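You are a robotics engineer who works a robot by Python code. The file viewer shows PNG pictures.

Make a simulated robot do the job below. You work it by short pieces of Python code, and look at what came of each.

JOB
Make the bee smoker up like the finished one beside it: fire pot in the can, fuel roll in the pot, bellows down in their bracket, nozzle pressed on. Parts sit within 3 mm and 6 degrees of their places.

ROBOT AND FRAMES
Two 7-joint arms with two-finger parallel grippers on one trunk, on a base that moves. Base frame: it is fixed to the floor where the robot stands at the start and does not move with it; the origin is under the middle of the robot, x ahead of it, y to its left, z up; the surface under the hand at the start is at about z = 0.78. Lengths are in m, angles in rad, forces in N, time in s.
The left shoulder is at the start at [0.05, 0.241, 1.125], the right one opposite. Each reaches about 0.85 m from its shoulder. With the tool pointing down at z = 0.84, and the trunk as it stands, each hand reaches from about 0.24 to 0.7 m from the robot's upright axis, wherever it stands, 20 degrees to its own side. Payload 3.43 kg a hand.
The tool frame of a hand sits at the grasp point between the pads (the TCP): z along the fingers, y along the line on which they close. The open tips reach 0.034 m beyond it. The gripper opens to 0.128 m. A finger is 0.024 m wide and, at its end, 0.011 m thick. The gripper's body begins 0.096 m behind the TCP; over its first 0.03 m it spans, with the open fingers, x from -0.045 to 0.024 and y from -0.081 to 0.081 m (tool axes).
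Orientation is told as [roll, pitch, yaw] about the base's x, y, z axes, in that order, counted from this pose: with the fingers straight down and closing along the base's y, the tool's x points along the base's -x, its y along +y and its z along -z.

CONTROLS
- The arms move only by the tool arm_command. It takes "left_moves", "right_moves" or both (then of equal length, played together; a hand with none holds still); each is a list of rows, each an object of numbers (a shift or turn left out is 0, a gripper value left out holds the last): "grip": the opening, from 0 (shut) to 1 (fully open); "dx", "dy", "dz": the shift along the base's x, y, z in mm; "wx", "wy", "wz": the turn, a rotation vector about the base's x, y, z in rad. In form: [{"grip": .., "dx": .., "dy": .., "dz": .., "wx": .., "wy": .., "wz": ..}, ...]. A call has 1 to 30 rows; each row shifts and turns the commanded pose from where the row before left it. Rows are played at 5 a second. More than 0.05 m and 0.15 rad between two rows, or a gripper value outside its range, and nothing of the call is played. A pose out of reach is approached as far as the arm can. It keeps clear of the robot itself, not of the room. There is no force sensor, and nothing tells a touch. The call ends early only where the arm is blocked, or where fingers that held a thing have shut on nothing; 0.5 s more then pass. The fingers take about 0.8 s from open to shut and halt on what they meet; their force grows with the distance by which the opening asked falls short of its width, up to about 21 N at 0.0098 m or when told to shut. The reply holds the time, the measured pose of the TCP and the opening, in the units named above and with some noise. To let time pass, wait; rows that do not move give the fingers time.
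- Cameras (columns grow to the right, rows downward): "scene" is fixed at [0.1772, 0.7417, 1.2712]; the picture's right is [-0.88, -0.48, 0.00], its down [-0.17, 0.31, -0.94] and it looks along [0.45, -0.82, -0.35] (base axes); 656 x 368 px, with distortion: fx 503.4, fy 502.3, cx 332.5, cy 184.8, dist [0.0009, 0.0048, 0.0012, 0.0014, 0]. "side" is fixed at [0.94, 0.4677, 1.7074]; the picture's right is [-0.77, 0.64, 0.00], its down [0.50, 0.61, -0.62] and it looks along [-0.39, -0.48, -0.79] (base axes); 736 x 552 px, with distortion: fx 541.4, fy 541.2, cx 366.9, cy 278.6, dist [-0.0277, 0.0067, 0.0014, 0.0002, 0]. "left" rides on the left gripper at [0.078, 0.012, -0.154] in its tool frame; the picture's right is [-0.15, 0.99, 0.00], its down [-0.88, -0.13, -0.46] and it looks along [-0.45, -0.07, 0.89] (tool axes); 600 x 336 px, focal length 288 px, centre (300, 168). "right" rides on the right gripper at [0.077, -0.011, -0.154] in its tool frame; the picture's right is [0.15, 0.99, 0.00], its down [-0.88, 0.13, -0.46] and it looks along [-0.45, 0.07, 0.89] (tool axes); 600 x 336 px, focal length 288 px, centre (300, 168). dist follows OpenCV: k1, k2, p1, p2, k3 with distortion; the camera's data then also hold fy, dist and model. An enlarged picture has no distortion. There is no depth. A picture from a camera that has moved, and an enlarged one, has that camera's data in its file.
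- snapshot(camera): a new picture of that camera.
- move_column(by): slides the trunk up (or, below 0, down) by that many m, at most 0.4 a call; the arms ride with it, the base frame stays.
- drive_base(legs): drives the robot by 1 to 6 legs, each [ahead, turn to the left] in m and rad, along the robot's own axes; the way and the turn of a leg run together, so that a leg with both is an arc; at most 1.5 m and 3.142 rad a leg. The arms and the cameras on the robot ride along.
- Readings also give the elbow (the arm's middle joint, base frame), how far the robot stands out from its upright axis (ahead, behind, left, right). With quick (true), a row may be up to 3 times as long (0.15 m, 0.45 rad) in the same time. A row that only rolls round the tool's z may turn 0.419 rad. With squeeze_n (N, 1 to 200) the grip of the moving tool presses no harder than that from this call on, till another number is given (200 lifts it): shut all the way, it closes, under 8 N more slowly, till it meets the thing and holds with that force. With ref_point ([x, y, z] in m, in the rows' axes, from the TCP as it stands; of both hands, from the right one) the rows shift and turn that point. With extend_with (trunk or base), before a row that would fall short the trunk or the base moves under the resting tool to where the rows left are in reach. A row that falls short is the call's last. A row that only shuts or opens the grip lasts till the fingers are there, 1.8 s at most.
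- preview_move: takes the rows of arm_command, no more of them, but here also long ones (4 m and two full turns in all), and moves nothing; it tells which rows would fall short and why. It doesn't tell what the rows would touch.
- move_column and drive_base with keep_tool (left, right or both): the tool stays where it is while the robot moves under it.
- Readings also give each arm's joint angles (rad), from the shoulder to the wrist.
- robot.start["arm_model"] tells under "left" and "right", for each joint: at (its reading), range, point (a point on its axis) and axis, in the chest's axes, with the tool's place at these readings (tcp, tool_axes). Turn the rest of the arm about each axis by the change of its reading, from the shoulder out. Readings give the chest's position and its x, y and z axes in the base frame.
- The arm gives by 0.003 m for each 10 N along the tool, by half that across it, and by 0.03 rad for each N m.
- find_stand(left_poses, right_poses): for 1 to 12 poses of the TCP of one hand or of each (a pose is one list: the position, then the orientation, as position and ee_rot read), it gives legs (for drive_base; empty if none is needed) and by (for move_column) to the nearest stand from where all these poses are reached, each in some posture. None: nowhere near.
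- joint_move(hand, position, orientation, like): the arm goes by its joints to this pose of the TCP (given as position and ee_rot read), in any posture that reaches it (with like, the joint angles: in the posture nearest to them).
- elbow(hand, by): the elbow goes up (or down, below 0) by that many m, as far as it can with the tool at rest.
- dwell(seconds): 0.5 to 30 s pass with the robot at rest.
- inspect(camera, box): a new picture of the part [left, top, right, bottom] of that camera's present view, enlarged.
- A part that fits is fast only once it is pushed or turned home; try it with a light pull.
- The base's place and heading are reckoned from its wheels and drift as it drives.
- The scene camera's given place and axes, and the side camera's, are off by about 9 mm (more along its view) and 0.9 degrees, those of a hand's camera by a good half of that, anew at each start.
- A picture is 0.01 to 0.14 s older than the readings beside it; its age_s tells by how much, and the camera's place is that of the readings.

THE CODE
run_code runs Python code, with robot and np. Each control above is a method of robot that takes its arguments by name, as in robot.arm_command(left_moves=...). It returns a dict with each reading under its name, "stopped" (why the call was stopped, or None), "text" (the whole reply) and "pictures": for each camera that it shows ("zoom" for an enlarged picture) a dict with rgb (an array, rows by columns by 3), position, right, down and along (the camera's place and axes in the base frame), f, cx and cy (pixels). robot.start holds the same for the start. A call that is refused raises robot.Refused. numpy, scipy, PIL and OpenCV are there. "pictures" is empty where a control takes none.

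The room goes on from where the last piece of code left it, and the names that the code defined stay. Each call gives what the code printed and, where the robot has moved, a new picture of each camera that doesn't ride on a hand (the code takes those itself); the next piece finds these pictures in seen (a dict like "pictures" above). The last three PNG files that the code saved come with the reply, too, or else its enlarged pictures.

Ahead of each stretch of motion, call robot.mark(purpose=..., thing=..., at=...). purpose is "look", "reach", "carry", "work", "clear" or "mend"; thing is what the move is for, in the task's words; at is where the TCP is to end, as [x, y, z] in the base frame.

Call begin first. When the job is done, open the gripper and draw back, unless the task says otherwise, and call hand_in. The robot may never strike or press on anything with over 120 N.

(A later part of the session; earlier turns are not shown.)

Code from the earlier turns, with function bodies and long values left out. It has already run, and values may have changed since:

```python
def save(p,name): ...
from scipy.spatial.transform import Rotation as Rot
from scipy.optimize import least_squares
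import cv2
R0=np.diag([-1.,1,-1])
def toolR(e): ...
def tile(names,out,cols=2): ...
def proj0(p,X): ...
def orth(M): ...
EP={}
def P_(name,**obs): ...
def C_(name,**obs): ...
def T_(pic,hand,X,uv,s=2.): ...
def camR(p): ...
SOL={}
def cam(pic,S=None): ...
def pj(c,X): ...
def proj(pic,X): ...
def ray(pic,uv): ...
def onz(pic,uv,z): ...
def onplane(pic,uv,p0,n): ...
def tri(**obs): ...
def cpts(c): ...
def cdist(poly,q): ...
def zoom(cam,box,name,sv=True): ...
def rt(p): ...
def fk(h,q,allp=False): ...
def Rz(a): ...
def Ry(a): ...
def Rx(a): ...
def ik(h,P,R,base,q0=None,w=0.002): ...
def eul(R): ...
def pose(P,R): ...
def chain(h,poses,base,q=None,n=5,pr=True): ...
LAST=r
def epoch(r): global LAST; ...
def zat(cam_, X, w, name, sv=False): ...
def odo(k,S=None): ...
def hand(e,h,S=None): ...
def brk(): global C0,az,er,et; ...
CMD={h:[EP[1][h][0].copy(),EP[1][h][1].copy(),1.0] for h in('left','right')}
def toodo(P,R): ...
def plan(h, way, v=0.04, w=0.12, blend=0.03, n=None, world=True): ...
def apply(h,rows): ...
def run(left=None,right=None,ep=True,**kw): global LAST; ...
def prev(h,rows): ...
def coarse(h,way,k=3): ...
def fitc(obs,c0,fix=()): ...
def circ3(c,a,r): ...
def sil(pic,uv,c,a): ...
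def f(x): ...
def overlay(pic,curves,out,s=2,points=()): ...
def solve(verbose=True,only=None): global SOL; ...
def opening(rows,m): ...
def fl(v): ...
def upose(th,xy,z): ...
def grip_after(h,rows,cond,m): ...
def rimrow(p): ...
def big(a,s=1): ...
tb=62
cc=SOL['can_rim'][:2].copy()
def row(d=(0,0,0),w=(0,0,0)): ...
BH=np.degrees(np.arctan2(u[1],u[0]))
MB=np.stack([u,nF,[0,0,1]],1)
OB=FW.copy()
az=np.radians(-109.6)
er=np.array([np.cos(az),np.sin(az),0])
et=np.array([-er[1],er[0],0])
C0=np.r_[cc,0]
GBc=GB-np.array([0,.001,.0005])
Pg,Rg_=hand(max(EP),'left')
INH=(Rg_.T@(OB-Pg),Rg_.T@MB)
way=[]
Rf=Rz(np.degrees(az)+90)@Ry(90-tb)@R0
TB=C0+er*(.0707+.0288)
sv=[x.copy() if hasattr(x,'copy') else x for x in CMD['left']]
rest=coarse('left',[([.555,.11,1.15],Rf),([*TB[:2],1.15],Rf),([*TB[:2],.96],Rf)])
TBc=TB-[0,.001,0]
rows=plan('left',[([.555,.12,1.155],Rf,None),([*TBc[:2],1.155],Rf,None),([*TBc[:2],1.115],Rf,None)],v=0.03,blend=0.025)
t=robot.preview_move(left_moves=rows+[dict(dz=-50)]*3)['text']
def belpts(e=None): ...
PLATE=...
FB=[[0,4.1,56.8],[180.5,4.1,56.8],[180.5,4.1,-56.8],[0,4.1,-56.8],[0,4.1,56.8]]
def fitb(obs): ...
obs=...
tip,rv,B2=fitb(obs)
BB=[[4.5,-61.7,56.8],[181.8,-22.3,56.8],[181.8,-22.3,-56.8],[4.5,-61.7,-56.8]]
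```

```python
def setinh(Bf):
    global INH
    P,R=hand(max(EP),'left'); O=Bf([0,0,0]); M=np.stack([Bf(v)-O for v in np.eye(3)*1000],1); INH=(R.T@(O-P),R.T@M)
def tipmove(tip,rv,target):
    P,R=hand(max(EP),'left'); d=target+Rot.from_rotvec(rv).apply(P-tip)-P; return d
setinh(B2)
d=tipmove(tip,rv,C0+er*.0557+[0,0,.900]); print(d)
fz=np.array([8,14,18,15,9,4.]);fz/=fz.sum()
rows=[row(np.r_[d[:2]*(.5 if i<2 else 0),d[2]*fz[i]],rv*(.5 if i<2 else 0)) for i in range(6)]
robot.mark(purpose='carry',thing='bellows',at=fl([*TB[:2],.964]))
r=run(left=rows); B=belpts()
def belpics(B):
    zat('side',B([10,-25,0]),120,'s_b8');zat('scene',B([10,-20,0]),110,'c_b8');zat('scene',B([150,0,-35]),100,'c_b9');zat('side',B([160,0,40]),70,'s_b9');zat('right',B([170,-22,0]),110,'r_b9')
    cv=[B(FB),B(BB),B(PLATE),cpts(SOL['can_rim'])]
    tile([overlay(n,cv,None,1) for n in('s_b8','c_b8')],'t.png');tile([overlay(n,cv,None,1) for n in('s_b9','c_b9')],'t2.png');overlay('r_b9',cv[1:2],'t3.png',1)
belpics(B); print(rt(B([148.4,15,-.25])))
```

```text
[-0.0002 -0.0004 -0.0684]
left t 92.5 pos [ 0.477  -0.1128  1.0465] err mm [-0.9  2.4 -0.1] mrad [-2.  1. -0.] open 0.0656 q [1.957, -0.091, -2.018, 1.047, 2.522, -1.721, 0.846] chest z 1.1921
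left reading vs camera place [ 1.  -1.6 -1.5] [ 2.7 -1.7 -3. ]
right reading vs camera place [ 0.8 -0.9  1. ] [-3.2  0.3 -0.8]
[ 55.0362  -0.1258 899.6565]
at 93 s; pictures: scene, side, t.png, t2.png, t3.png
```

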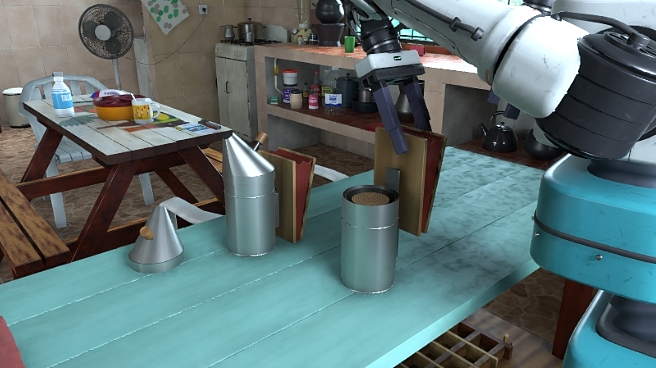

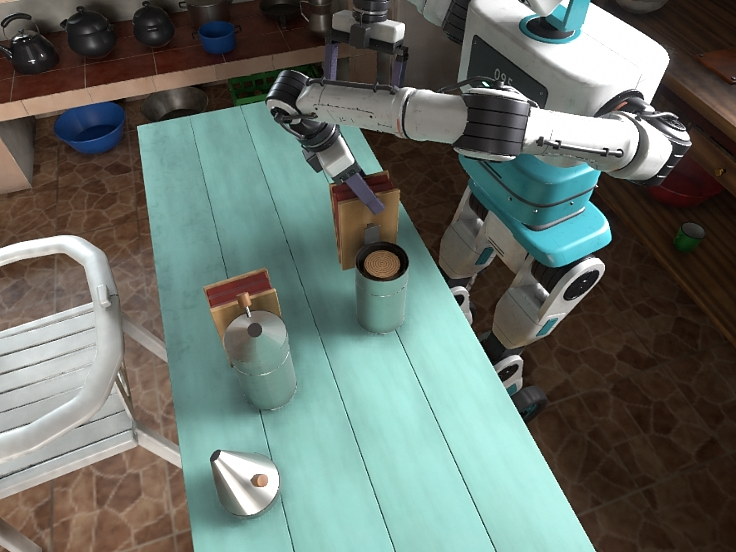

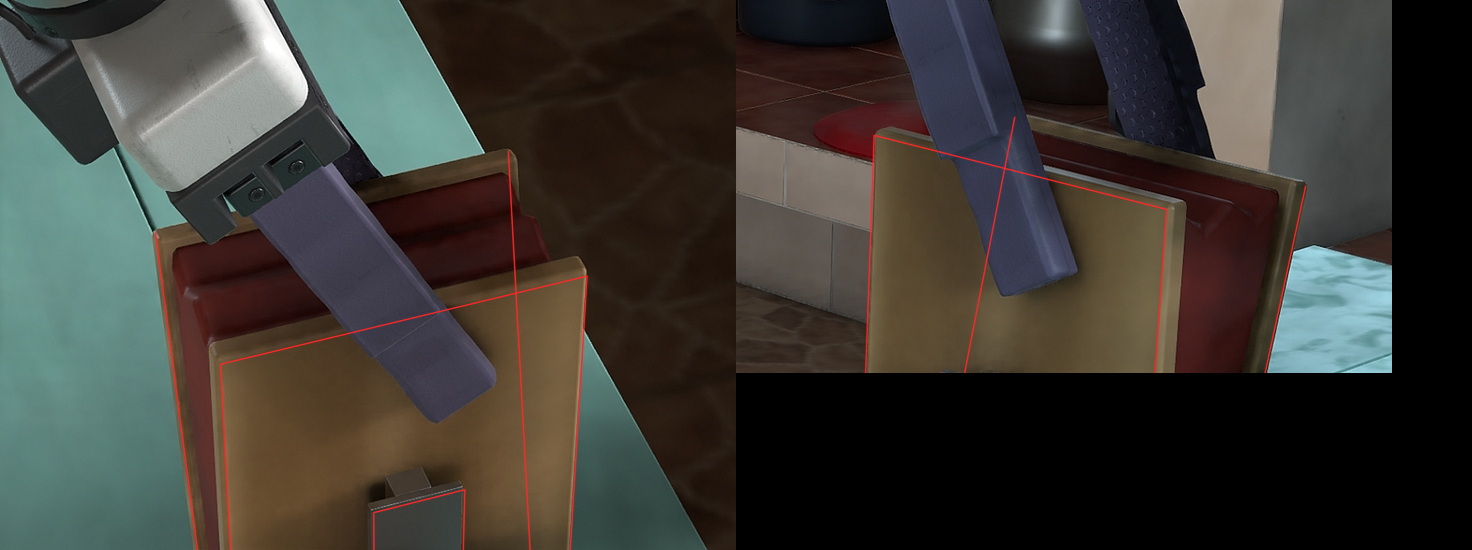

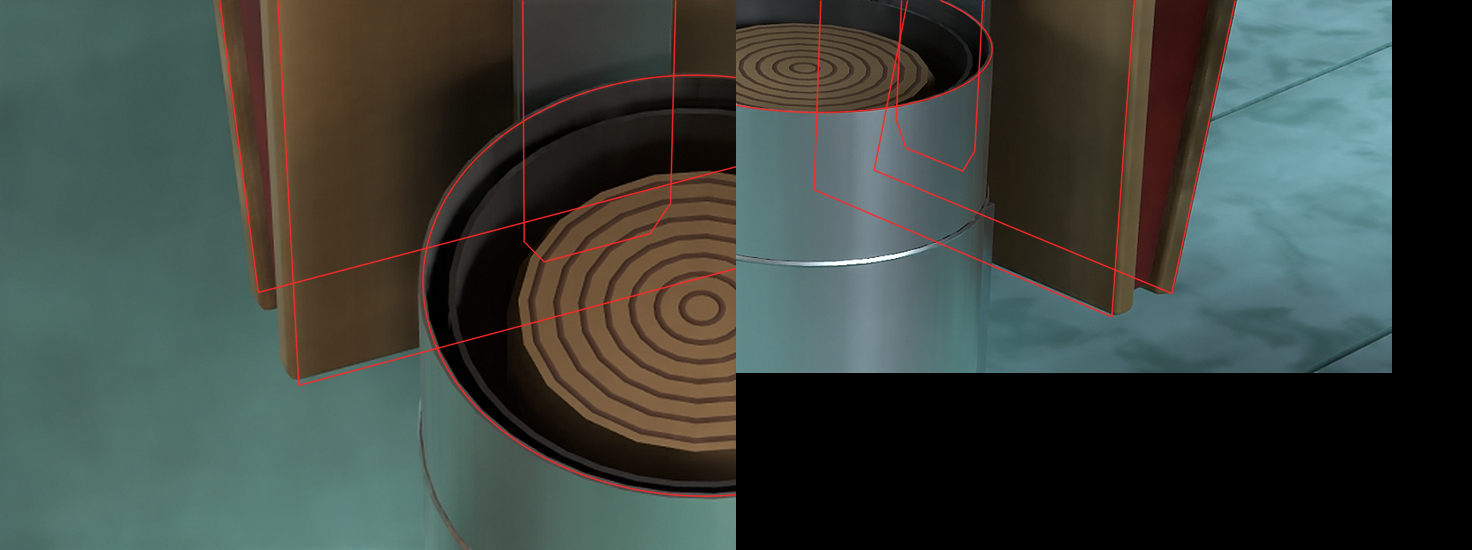

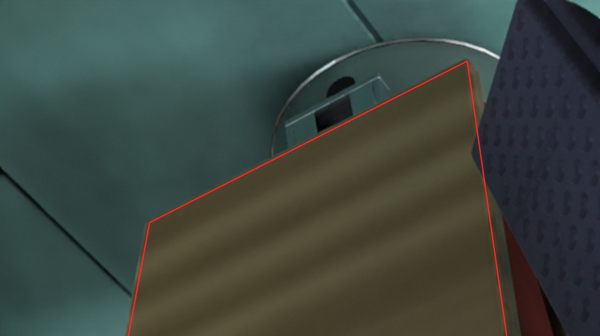

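```python
def canref(): return robot.inspect(camera='scene',box=[330,185,385,245])['pictures']['zoom']['rgb'].astype(np.float32).mean(2)[:372,:380]
ref=canref()
def canshift(): return np.round(cv2.phaseCorrelate(canref(),ref)[0],1)
s0=canshift()
def ok(r):
    s=canshift()-s0; ez=r['left_position'][2]-CMD['left'][0][2]; print('can shift px',s); return abs(ez)<0.002 and abs(s).max()<2 and not r['stopped']
robot.mark(purpose='carry',thing='bellows',at=fl([*TB[:2],.964]))
r=run(left=[dict(dz=-5),dict(dz=-5),dict(dz=-4)],ep=False)
if ok(r):
    r=run(left=[dict(dz=-5),dict(dz=-6),dict(dz=-6)],ep=False)
    if ok(r):
        r=run(left=[dict(dz=-7),dict(dz=-10),dict(dz=-10),dict(dz=-9),dict(dz=-6)],ep=False); ok(r)
epoch(r);B=belpts();belpics(B); print(rt(B([148.4,15,-.25])))
```

```text
left t 93.4 pos [ 0.4766 -0.1165  1.0377] err mm [-1.3 -1.3  5.1] mrad [ 4. -3. -3.] open 0.0656 q [1.937, -0.098, -2.021, 1.047, 2.506, -1.709, 0.848] chest z 1.1922
can shift px [-0.2 -0.1]
left reading vs camera place [ 0.8  2.  -1.5] [3.2 1.3 0.2]
right reading vs camera place [ 0.2 -1.8  0.5] [-1.9  0.8  1.2]
[ 56.0243  -0.0083 891.1831]
at 93 s; pictures: scene, side, t.png, t2.png, t3.png
```

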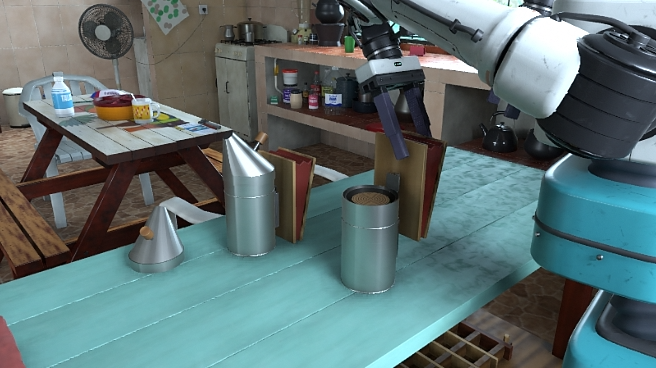

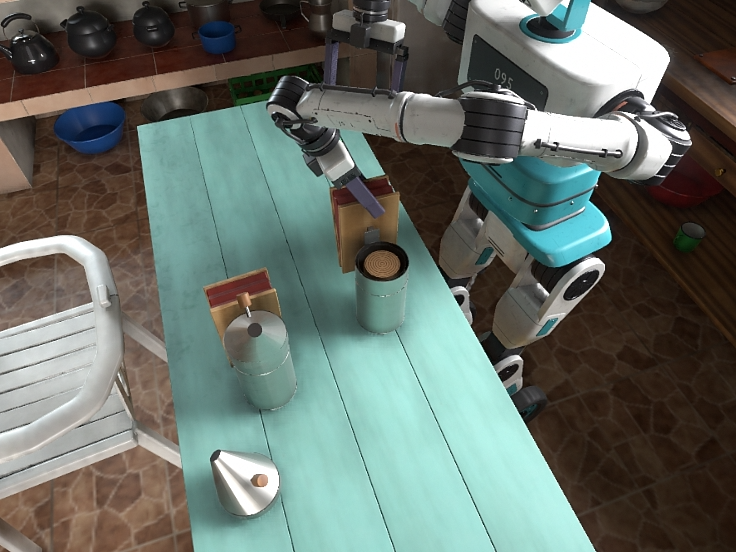

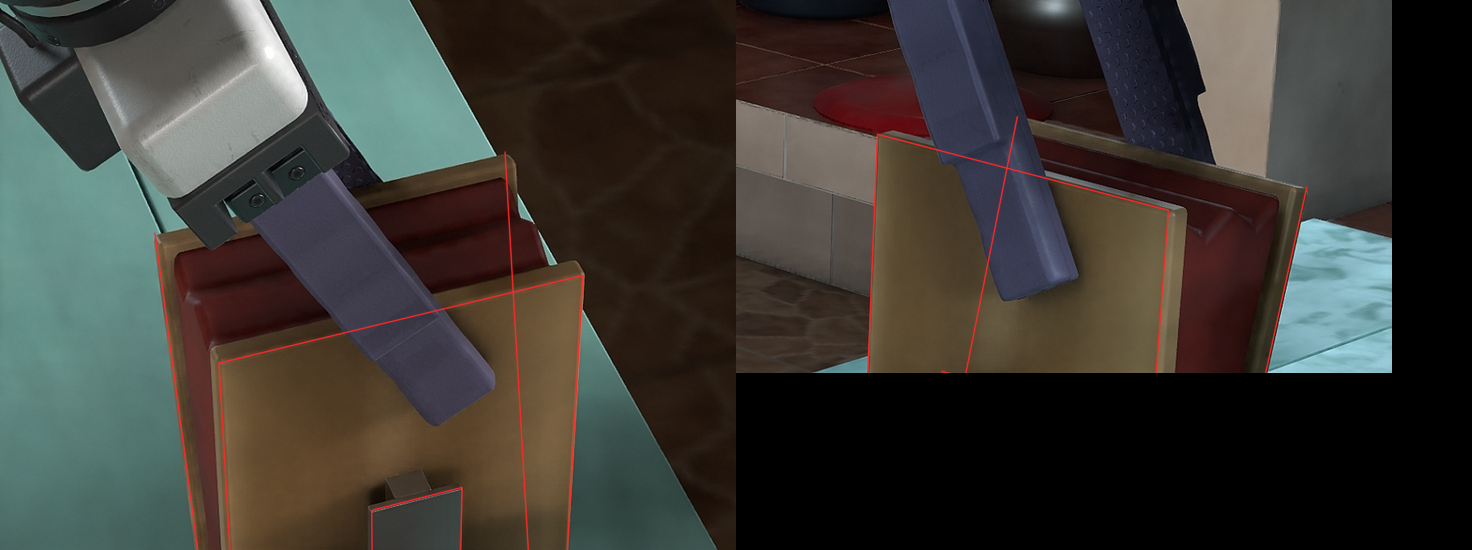

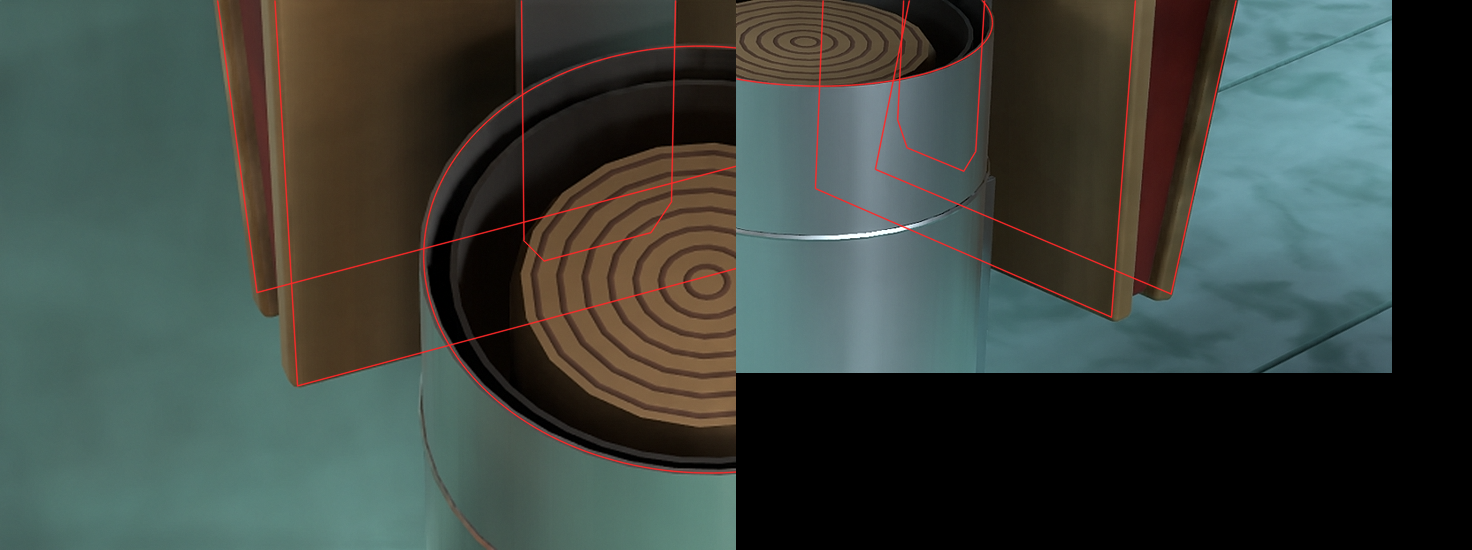

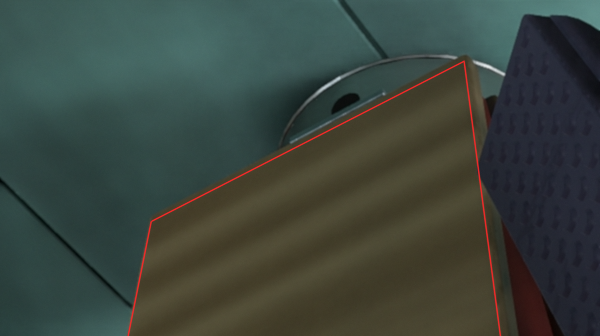

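```python
robot.mark(purpose='mend',thing='bellows',at=fl([*TB[:2],1.03]))
r=run(left=[row((0,0,.0045)),row(-er*.001+[0,0,.002]),row(-er*.0012),row((0,0,-.003)),row((0,0,-.004))],ep=False); good=ok(r)
if good:
    robot.mark(purpose='carry',thing='bellows',at=fl([*TB[:2],.964]))
    r=run(left=[row(er*.0005+[0,0,-.005]),dict(dz=-6),dict(dz=-6)],ep=False)
    if ok(r):
        r=run(left=[dict(dz=-7),dict(dz=-10),dict(dz=-10),dict(dz=-9),dict(dz=-6)],ep=False); ok(r)
epoch(r);B=belpts();belpics(B); print(rt(B([148.4,15,-.25])))
```

```text
left t 94.8 pos [ 0.4763 -0.1122  1.0316] err mm [-2.4  0.9 -0.5] mrad [-0.  1. -4.] open 0.0656 q [1.93, -0.08, -2.016, 1.068, 2.498, -1.696, 0.85] chest z 1.1917
can shift px [0. 0.]
left t 95.7 pos [ 0.4794 -0.1112  1.0147] err mm [ 0.9  2.4 -0.4] mrad [-4.  3. -4.] open 0.0656 q [1.88, -0.07, -1.991, 1.072, 2.443, -1.684, 0.86] chest z 1.1913
can shift px [ 0.7 -0.6]
left t 97.0 pos [ 0.4776 -0.1121  0.9727] err mm [-0.9  1.5 -0.4] mrad [-2.  1. -1.] open 0.0656 q [1.803, -0.075, -2.011, 1.08, 2.388, -1.621, 0.857] chest z 1.1913
can shift px [ 0.7 -0.6]
left reading vs camera place [ 1.  -0.2 -0.5] [ 1.4  0.1 -1.3]
right reading vs camera place [ 0.4 -1.2  0.5] [-0.8  2.4 -0.4]
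[ 53.6554  -0.1054 826.3297]
at 97 s; pictures: scene, side, t.png, t2.png, t3.png
```

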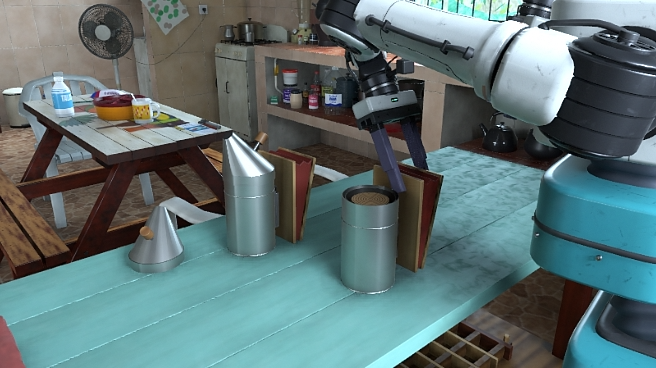

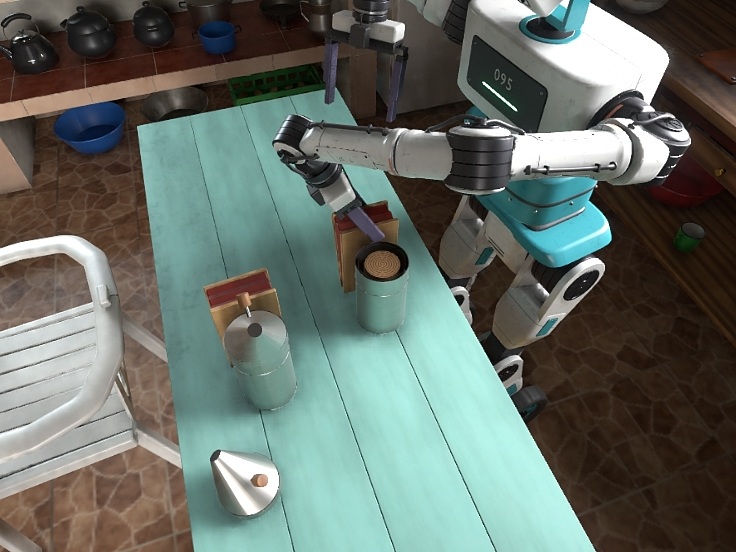

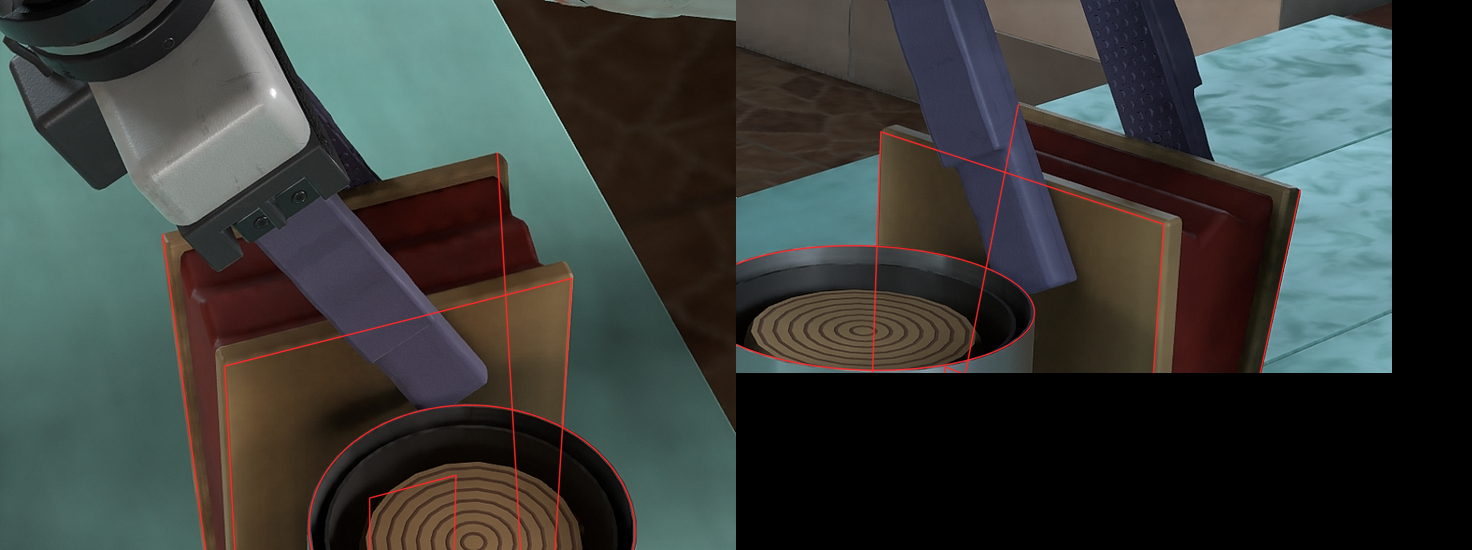

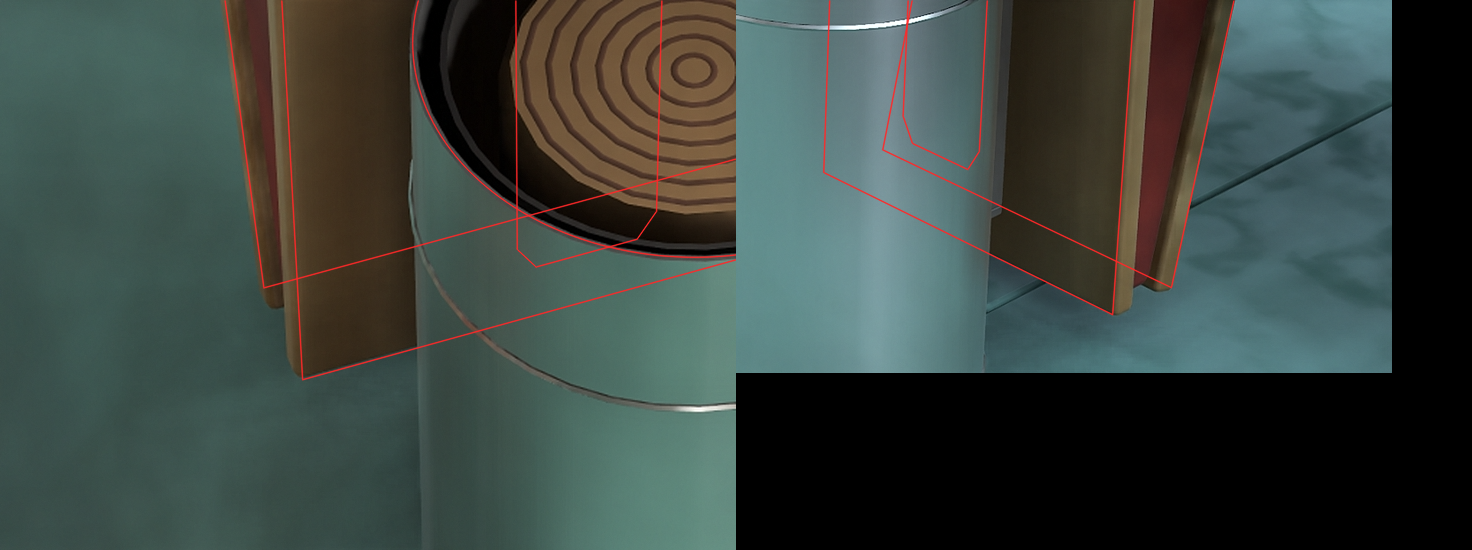

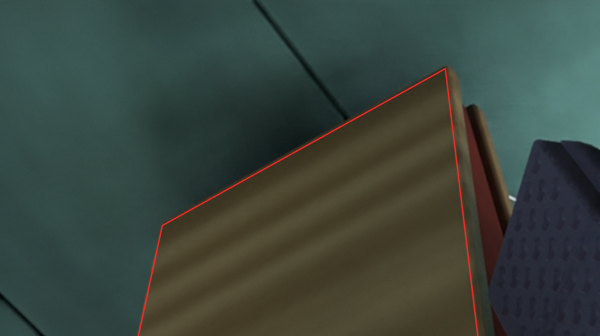

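```python
robot.mark(purpose='work',thing='bellows',at=fl([*TB[:2],.963]))
r=run(left=[dict(dz=-5),dict(dz=-4),dict(dz=-3),dict(dz=-2.5)]);print(canshift()-s0)
B=belpts();print(rt(B([148.4,15,-.25])),'top',B([0,0,0]),'model tops',SOL['mF1'][2],SOL['mF2'][2],'model bead',SOL['m_bead'][2],'can bead',SOL['can_bead'][2])
zat('side',B([10,-25,0]),120,'s_b8');zat('scene',B([10,-20,0]),110,'c_b8');tile(['s_b8','c_b8'],'t.png');zoom('scene',[200,125,470,305],'c_both')
```

```text
left t 98.2 pos [ 0.4789 -0.1133  0.9627] err mm [0.4 0.3 4.1] mrad [ 3.  1. -3.] open 0.0656 q [1.778, -0.084, -2.018, 1.068, 2.372, -1.613, 0.853] chest z 1.1906
left reading vs camera place [-1.4  0.6 -1.6] [2.  2.6 1.3]
right reading vs camera place [ 1.6 -1.1  0.3] [-1.7 -0.  -0.8]
[ 0.5 -0.4]
[ 53.7567  -0.2303 815.9583] top [ 0.4894 -0.0865  0.9642] model tops 0.9642198847127137 0.9635739756977527 model bead 0.910312498485771 can bead 0.9083724659749987
at 98 s; pictures: scene, side, t.png, c_both.png
```

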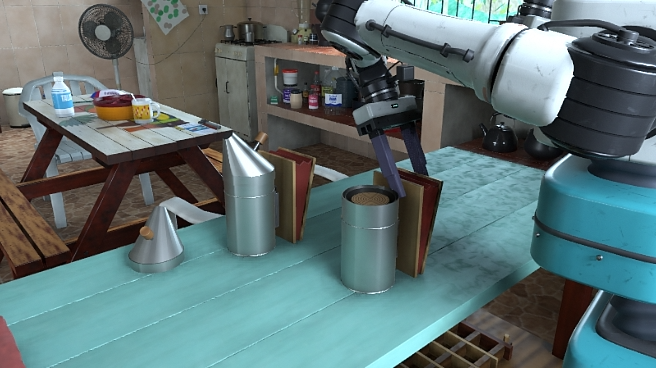

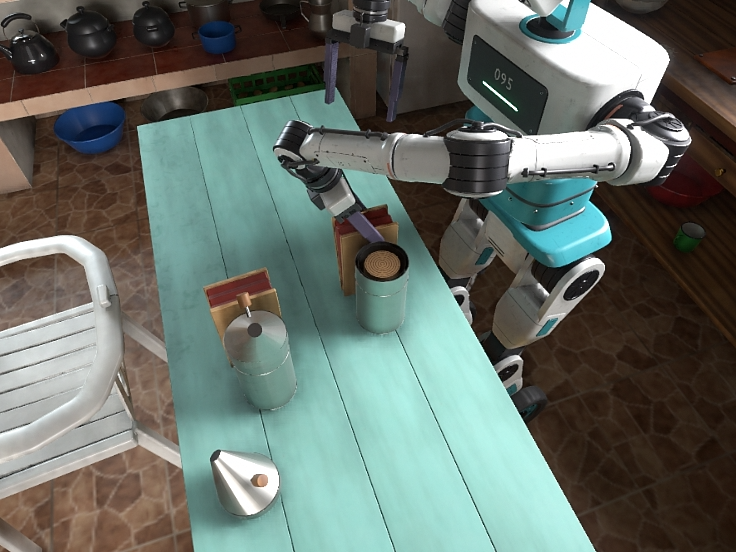

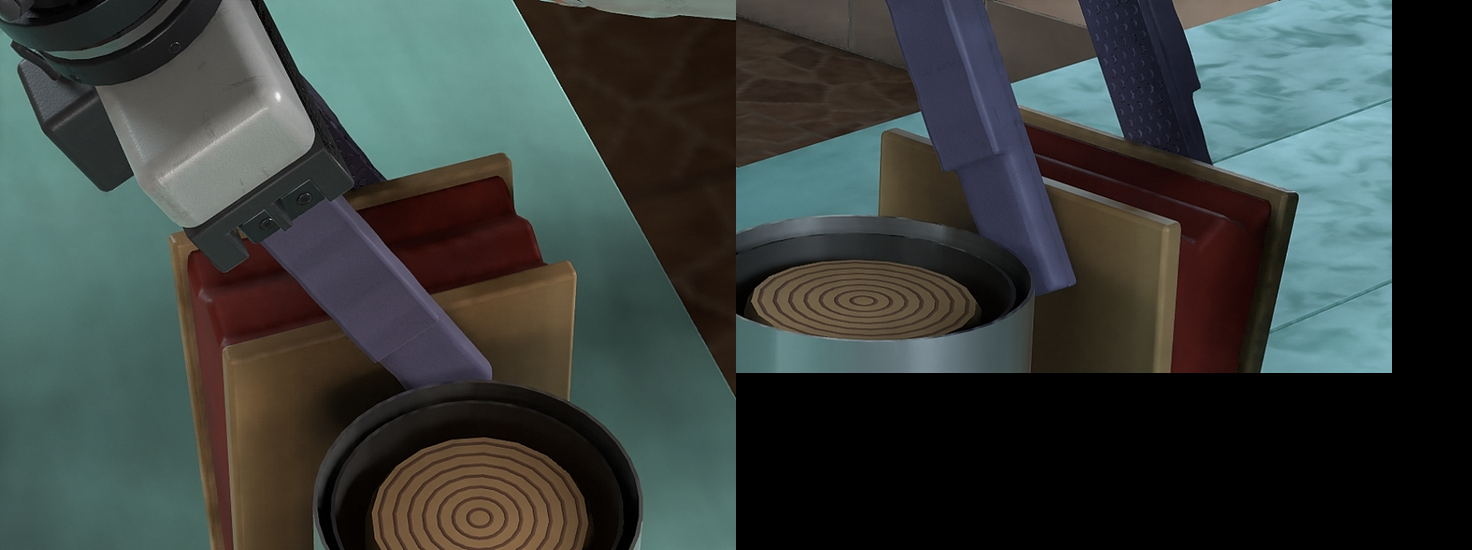

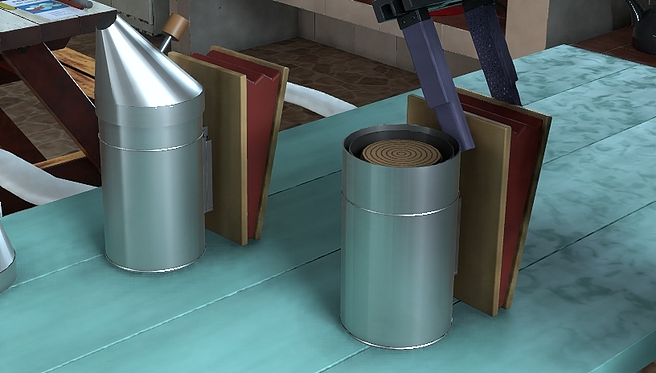

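```python
print('mine',tri(s_b8=(572,266),c_b8=(439,224)),tri(s_b8=(226,350),c_b8=(152,131)),tri(s_b8=(507,157),c_b8=(557,194)))
print('model',tri(s_model=(466,134),c_model=(397,105)),tri(s_model=(150,237),c_model=(296,73)),tri(s_model=(423,31),c_model=(456,95)))
zoom('scene',[215,185,345,260],'c_mb',False);zoom('scene',[325,215,465,297],'c_nb',False);zoom('side',[225,355,310,418],'s_mb',False);zoom('side',[330,277,415,340],'s_nb',False)
tile(['c_mb','c_nb'],'t.png');tile(['s_mb','s_nb'],'t2.png')
```

```text
mine [ 0.4347 -0.0675  0.9641] [ 0.5427 -0.1059  0.9643] [ 0.4156 -0.1218  0.9596]
model [ 0.707  -0.0778  0.9641] [ 0.8169 -0.1088  0.9636] [ 0.6915 -0.1326  0.9588]
at 98 s; pictures: t.png, t2.png
```

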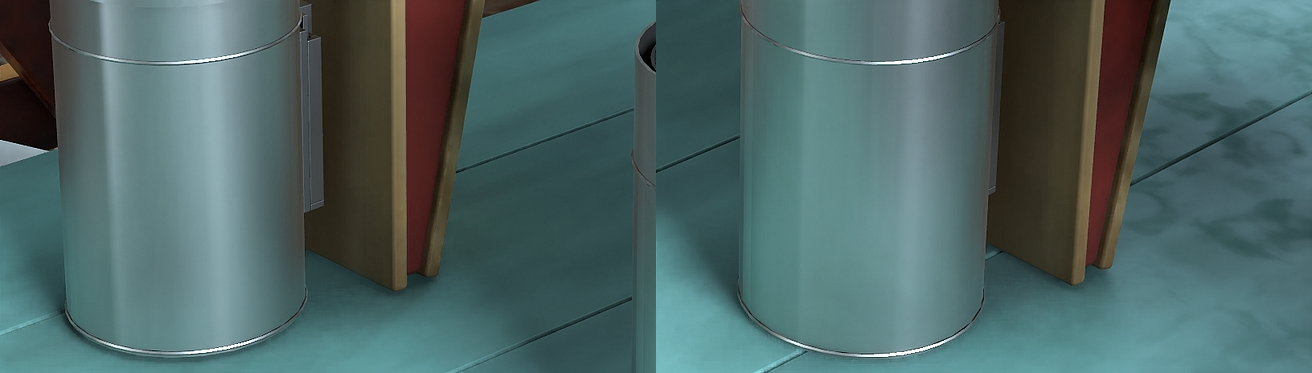

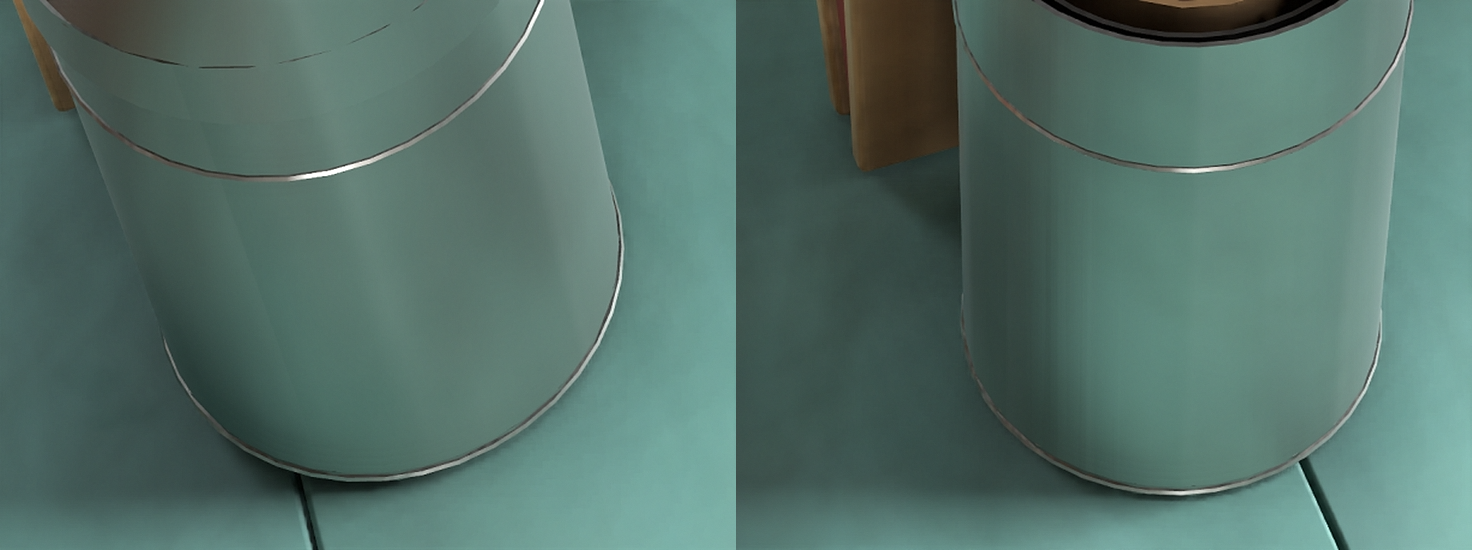

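```python
mb=fitc(dict(c_mb=[(178,354),(65,305),(307,290)],s_mb=[(365,478),(622,250),(190,395)]),[.78,-.026,.782,.0503])
nb=fitc(dict(c_nb=[(210,355),(82,288),(328,293)],s_nb=[(443,493),(645,330),(226,320)]),[*cc,.782,.0503])
md=fitc(dict(c_mb=[(170,63),(50,25),(303,17)],s_mb=[(280,178),(130,143),(480,92)]),[.78,-.026,.91,.0506])
nd=fitc(dict(c_nb=[(228,63),(85,15),(344,20)],s_nb=[(455,170),(300,124),(610,119)]),[*cc,.91,.0506])
print('F bottom z mine',onplane('c_nb',(421,283),[.4347,-.0675,0],np.array([0,1.,0])),'model',onplane('c_mb',(399,290),[.707,-.0778,0],np.array([0,1.,0])))
nc=SOL['noz_rim'][:2].copy();print(SOL['noz_rim'],SOL['noz_base'],SOL['mnoz_rim'])
zat('scene',[*nc,.83],130,'c_n2',True);zat('side',[*nc,.83],100,'s_n2',True)
for k in('stem','knob'): d=SOL[k][:2]-nc; print(k,np.linalg.norm(d),np.degrees(np.arctan2(d[1],d[0])),SOL[k][2])
mc=mb[:2]
for k in('mtip','mstem','mknob'): d=SOL[k][:2]-mc; print(k,np.linalg.norm(d),np.degrees(np.arctan2(d[1],d[0])),SOL[k][2])
d=SOL['mF2']-SOL['mF1'];print('model bellows az',np.degrees(np.arctan2(d[1],d[0]))-90);d=SOL['mknob']-SOL['mtip'];print('model knob az',np.degrees(np.arctan2(d[1],d[0])))
print(LAST['text'])
```

```text
circle [ 0.7823 -0.022   0.7845  0.0506] res [ 0.5  0.8 -0.  -0.5 -0.1 -0. ]
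circle [ 0.5126 -0.0201  0.7823  0.0505] res [-0.3 -0.6 -0.2  0.3  0.1  0.1]
circle [ 0.7813 -0.0254  0.9105  0.051 ] res [-0.  -0.   0.   0.1 -0.1 -0.1]
circle [ 0.5121 -0.0201  0.9084  0.0506] res [ 0.4  1.8  0.3  0.6 -1.  -0.9]
F bottom z mine [ 0.4363 -0.0675  0.7816] model [ 0.7118 -0.0778  0.7798]
[0.9112 0.1158 0.7998 0.0523] [0.9112 0.1158 0.7801 0.0527] [ 0.7809 -0.0255  0.9532  0.0522]
stem 0.012069186442512671 115.01157722416653 0.8317973095445017
knob 0.040179148774434355 116.91341642698197 0.8640135231844561
mtip 0.03996087470265021 73.97011567214288 1.0303788178298807
mstem 0.01954978269109707 -105.69698330862 0.9868346263908545
mknob 0.04433719423721461 -106.0816177288446 1.0174373164898767
model bellows az -105.88880716288776
model knob az -106.05709389368288
clock: 98.2
left_position: [0.4789, -0.1133, 0.9627]
left_ee_rot: [0.01, 0.501, -0.333]
left_opening: 0.0656
left_joint angles: [1.778, -0.084, -2.018, 1.068, 2.372, -1.613, 0.853]
left_elbow: [0.473, 0.1147, 1.2461]
right_position: [0.348, -0.2839, 1.0997]
right_ee_rot: [-0.002, -0.246, 0.438]
right_opening: 0.1279
right_joint angles: [1.944, 1.206, -1.349, 2.417, -1.194, 1.639, -2.505]
right_elbow: [0.1509, -0.5563, 1.2419]
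left joints allow a turn about the tool's z of: [4.014, -2.269]
trunk travel left (down, up): [-0.362, 0.039]
robot x, y, heading: [0.0885, -0.0088, -0.201]
stands out: [0.572, 0.28, 0.296, 0.584]
chest position: [0.0878, -0.0094, 1.1906]
chest axes: [[0.9807, -0.1953, 0.0005], [0.1953, 0.9808, 0.0001], [-0.0006, 0.0, 1.0]]
at 98 s; pictures: c_n2.png, s_n2.png
```

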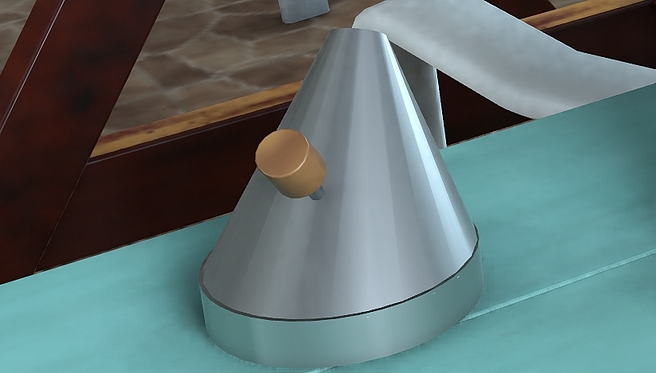

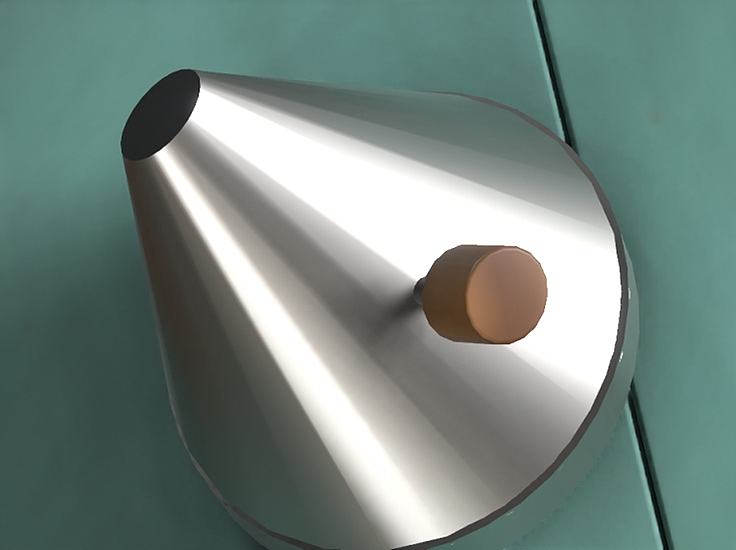

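```python
def patch(cam_,box): return robot.inspect(camera=cam_,box=box)['pictures']['zoom']['rgb']
b0=patch('scene',[335,235,445,297])
robot.mark(purpose='work',thing='bellows',at=fl([*TB[:2],.965]))
r=run(left=[dict(dz=3.5),dict(dz=3)]);print(canshift()-s0)
b1=patch('scene',[335,235,445,297]);tile([b0,b1],'t.png')
g=lambda b,s:b[s].astype(np.float32).mean(2)
print('bellows',cv2.phaseCorrelate(g(b0,np.s_[140:300,380:580]),g(b1,np.s_[140:300,380:580])),'can',cv2.phaseCorrelate(g(b0,np.s_[240:368,20:340]),g(b1,np.s_[240:368,20:340])))
```

```text
left t 99.0 pos [ 0.4764 -0.1126  0.9659] err mm [-2.1  1.   0.8] mrad [-2. -0. -6.] open 0.0656 q [1.801, -0.082, -2.037, 1.08, 2.4, -1.6, 0.846] chest z 1.1915
left reading vs camera place [ 1.   1.  -1.4] [2.2 1.3 3.9]
right reading vs camera place [ 1.6 -1.1  1.6] [-1.2  0.   0.6]
[ 0.7 -0.6]
bellows ((-0.22020501856471242, -0.10221068961567426), 0.41492868185043336) can ((0.00692959911995672, 0.014785163357629472), 0.9724613085389138)
at 99 s; pictures: scene, side, t.png
```

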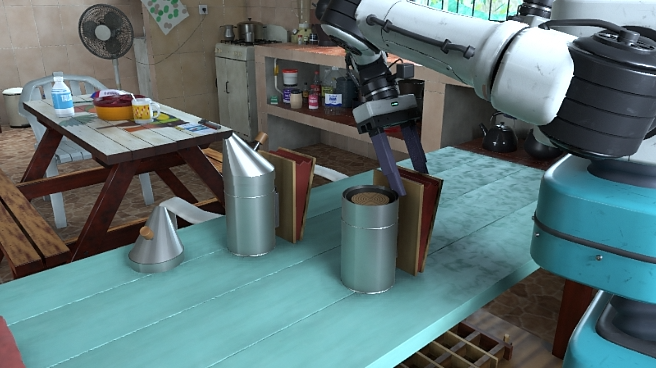

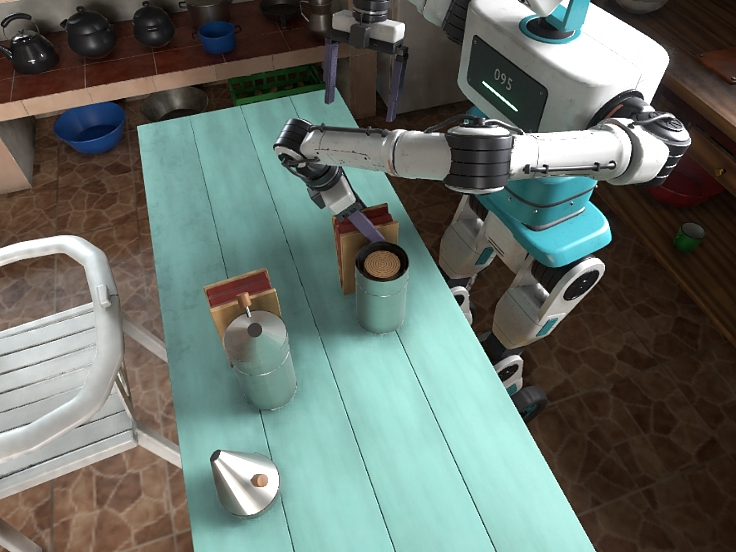

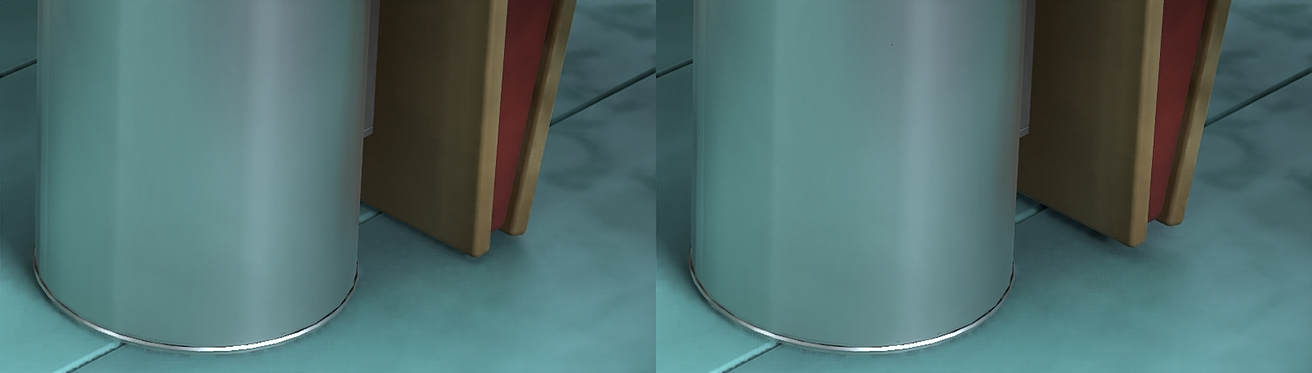

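```python
robot.mark(purpose='work',thing='bellows',at=fl([*TB[:2],.962]))
r=run(left=[dict(dz=-4),dict(dz=-4),dict(dz=-4)]);print(canshift()-s0)
b2=patch('scene',[335,235,445,297]);tile([b0,b2],'t.png')
B=belpts();print('top',B([0,0,0]))
```

```text
left t 99.8 pos [ 0.4769 -0.1135  0.9611] err mm [-1.6  0.1  8. ] mrad [ 5. -2. -3.] open 0.0657 q [1.787, -0.093, -2.039, 1.066, 2.389, -1.604, 0.848] chest z 1.1922
left reading vs camera place [ 1.  -1.5 -0.8] [-0.4 -0.3  0.9]
right reading vs camera place [ 0.  -2.2 -0.9] [-3.   0.2  0.4]
[ 0.2 -0.5]
top [ 0.4886 -0.0878  0.9632]
at 100 s; pictures: scene, side, t.png
```

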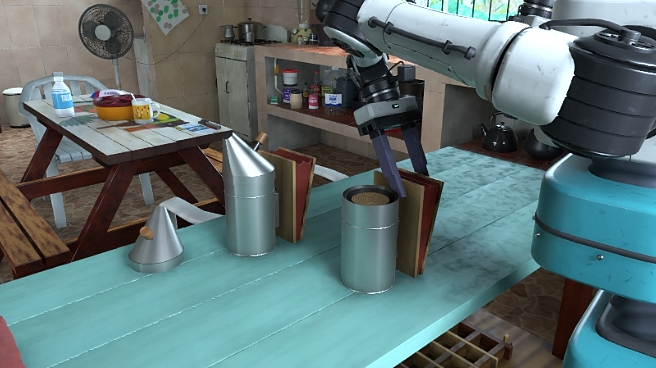

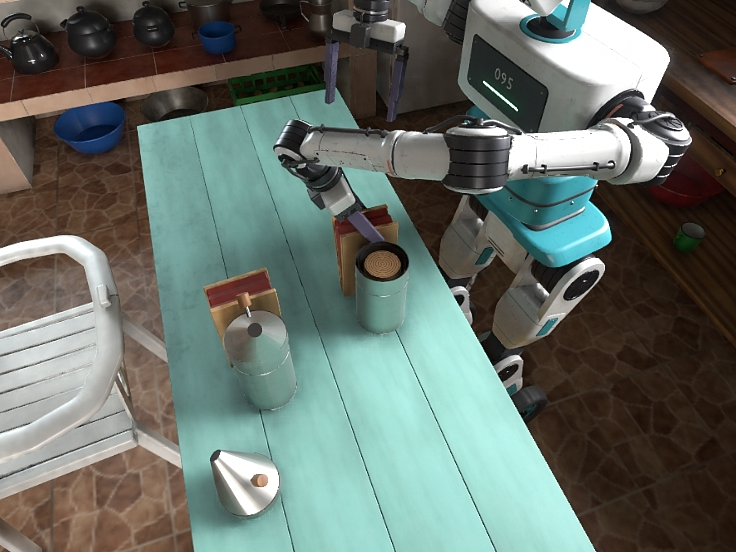

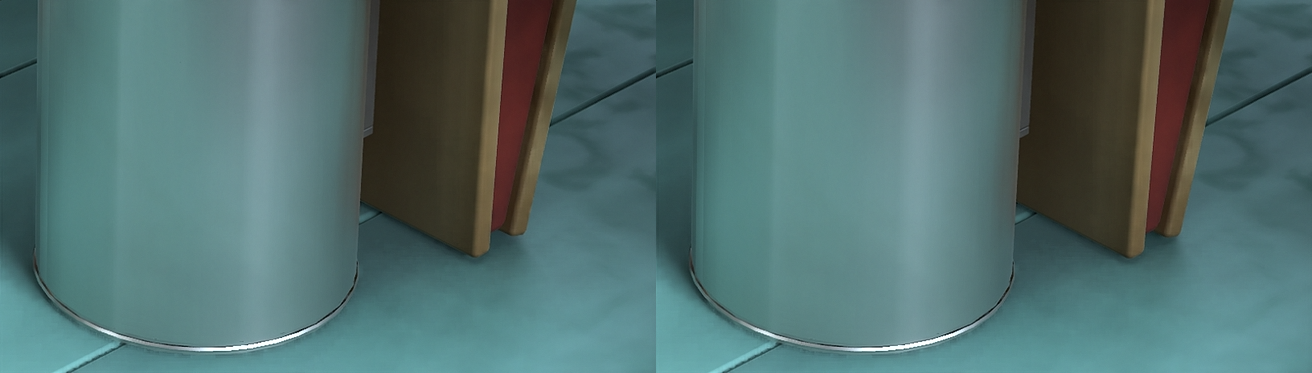

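```python
robot.mark(purpose='clear',thing='bellows',at=fl([*TB[:2],1.09]))
r=run(left=[row((0,0,.004)),row(er*.001+[0,0,.004]),dict(grip=0.073/0.128)]);print(canshift()-s0)
zoom('scene',[320,150,470,305],'c_now')
q0=r['left_joint angles']
for hd,bz,psi,tau in[(-48,1.19,-70,20),(-52,1.19,-85,12),(-55,1.19,-95,0),(-50,1.13,-95,0),(-52,1.15,-100,0)]:
    print(hd,bz,psi,tau);R=Rz(psi)@Ry(-tau)@R0;R2=Rz(133.4)@R
    chain('left',[('mid',[.65,.05,1.1],Rz(-75)@R0),('pre',np.r_[nc,.90]-R[:,2]*.034,R),('noz',np.r_[nc,.785]-R[:,2]*.034,R),('up',[.68,.13,1.0],Rz(60)@R),('over',np.r_[cc,.97]-R2[:,2]*.034,R2),('on',np.r_[cc,.935]-R2[:,2]*.034,R2)],[.0885,-.0088,bz,hd],q0)
print('fridge corner',onz('s_all',(387,113),0),onz('s_all',(470,100),0))
```

```text
left t 100.9 pos [ 0.4784 -0.1129  0.9622] err mm [0.2 1.6 1.1] mrad [ 1.  3. -3.] open 0.0724 q [1.787, -0.086, -2.032, 1.072, 2.389, -1.602, 0.848] chest z 1.1912
left reading vs camera place [-0.6  0.2 -2.5] [-1.2 -0.6  1.7]
right reading vs camera place [-0.3 -0.6 -0.6] [-0.7  1.   0.5]
[ 0.7 -0.6]
-48 1.19 -70 20
  mid [ 2.92  1.5  -2.48  1.91  1.79 -1.96 -0.06] 1 1 [0.55 0.3  1.22]
  pre [ 1.92  1.28 -2.38  0.71  2.33 -1.19 -1.14] 0 0 [0.59 0.24 1.21]
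  noz [ 1.36  1.12 -2.24  0.44  2.73 -1.06 -1.38] 0 0 [0.6  0.19 1.15]
  up [ 1.74  2.02 -1.57  2.24  1.34 -1.52  0.87] 0 0 [0.44 0.39 1.17]
  over [ 2.52  0.82 -2.52  2.27  1.96 -1.43  2.95] 18 18 [0.56 0.16 1.36]
  on [ 2.4   0.85 -2.52  2.26  1.87 -1.39  2.95] 25 25 [0.57 0.15 1.34]
-52 1.19 -85 12
  mid [ 1.09  1.7  -0.64  1.96  1.81 -1.96 -0.07] 0 0 [0.54 0.3  1.22]
  pre [ 1.21  1.24 -0.93  0.49  1.46 -1.56 -1.36] 0 0 [0.61 0.19 1.16]
  noz [ 1.07  1.04 -0.91  0.13  1.53 -1.34 -1.58] 4 4 [0.61 0.14 1.12]
  up [ 1.66  2.09 -1.48  2.12  1.52 -1.56  0.5 ] 0 150 [0.45 0.38 1.18]
  over [ 1.64  1.32 -1.44  2.46  1.69 -1.88  2.9 ] 3 6 [0.6  0.21 1.2 ]
  on [ 1.52  1.32 -1.48  2.46  1.57 -1.82  2.89] 5 5 [0.6  0.21 1.19]
-55 1.19 -95 0
  mid [ 1.29  1.79 -0.84  1.98  1.82 -1.96 -0.09] 0 0 [0.54 0.3  1.22]
  pre [ 1.27  1.26 -1.1   0.56  1.36 -1.6  -1.42] 0 0 [0.61 0.17 1.17]
  noz [ 1.11  1.04 -1.09  0.15  1.46 -1.35 -1.62] 1 1 [0.62 0.11 1.12]
  up [ 0.97  2.13 -1.1   1.97  1.83 -1.4   0.24] 0 0 [0.47 0.34 1.28]
  over [ 0.83  1.69 -0.63  2.46  1.8  -1.64  2.45] 6 6 [0.56 0.27 1.22]
  on [ 0.81  1.68 -0.78  2.46  1.68 -1.55  2.44] 9 9 [0.57 0.27 1.21]
-50 1.13 -95 0
  mid [ 2.92  1.31 -2.48  1.76  1.93 -1.96 -0.07] 34 34 [0.56 0.27 1.22]
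  pre [ 1.88  1.03 -2.34  0.37  2.09 -1.54 -1.51] 0 15 [0.61 0.14 1.17]
  noz [ 1.49  0.97 -2.23  0.24  2.27 -1.37 -1.58] 0 0 [0.61 0.13 1.1 ]
  up [ 1.79  1.81 -1.39  1.89  1.65 -1.96  0.35] 0 0 [0.5  0.35 1.12]
  over [ 1.81  1.44 -1.36  2.37  1.93 -1.86  2.53] 0 0 [0.58 0.26 1.15]
  on [ 1.74  1.47 -1.42  2.41  1.82 -1.77  2.51] 0 0 [0.57 0.27 1.14]
-52 1.15 -100 0
  mid [ 2.92  1.36 -2.52  1.78  1.88 -1.96 -0.05] 47 47 [0.57 0.26 1.22]
  pre [ 1.79  1.15 -2.    0.48  1.81 -1.54 -1.54] 0 30 [0.61 0.16 1.17]
  noz [ 1.39  1.05 -1.92  0.29  2.04 -1.35 -1.64] 0 0 [0.62 0.13 1.11]
  up [ 1.83  1.89 -1.47  1.92  1.61 -1.92  0.24] 0 0 [0.5  0.35 1.13]
  over [ 1.83  1.52 -1.44  2.42  1.88 -1.81  2.43] 0 0 [0.57 0.26 1.16]
  on [ 1.76  1.55 -1.51  2.46  1.76 -1.72  2.41] 0 0 [0.57 0.27 1.16]
fridge corner [-0.7374 -1.4405  0.    ] [-1.1844 -1.2419  0.    ]
at 101 s; pictures: scene, side, c_now.png
```

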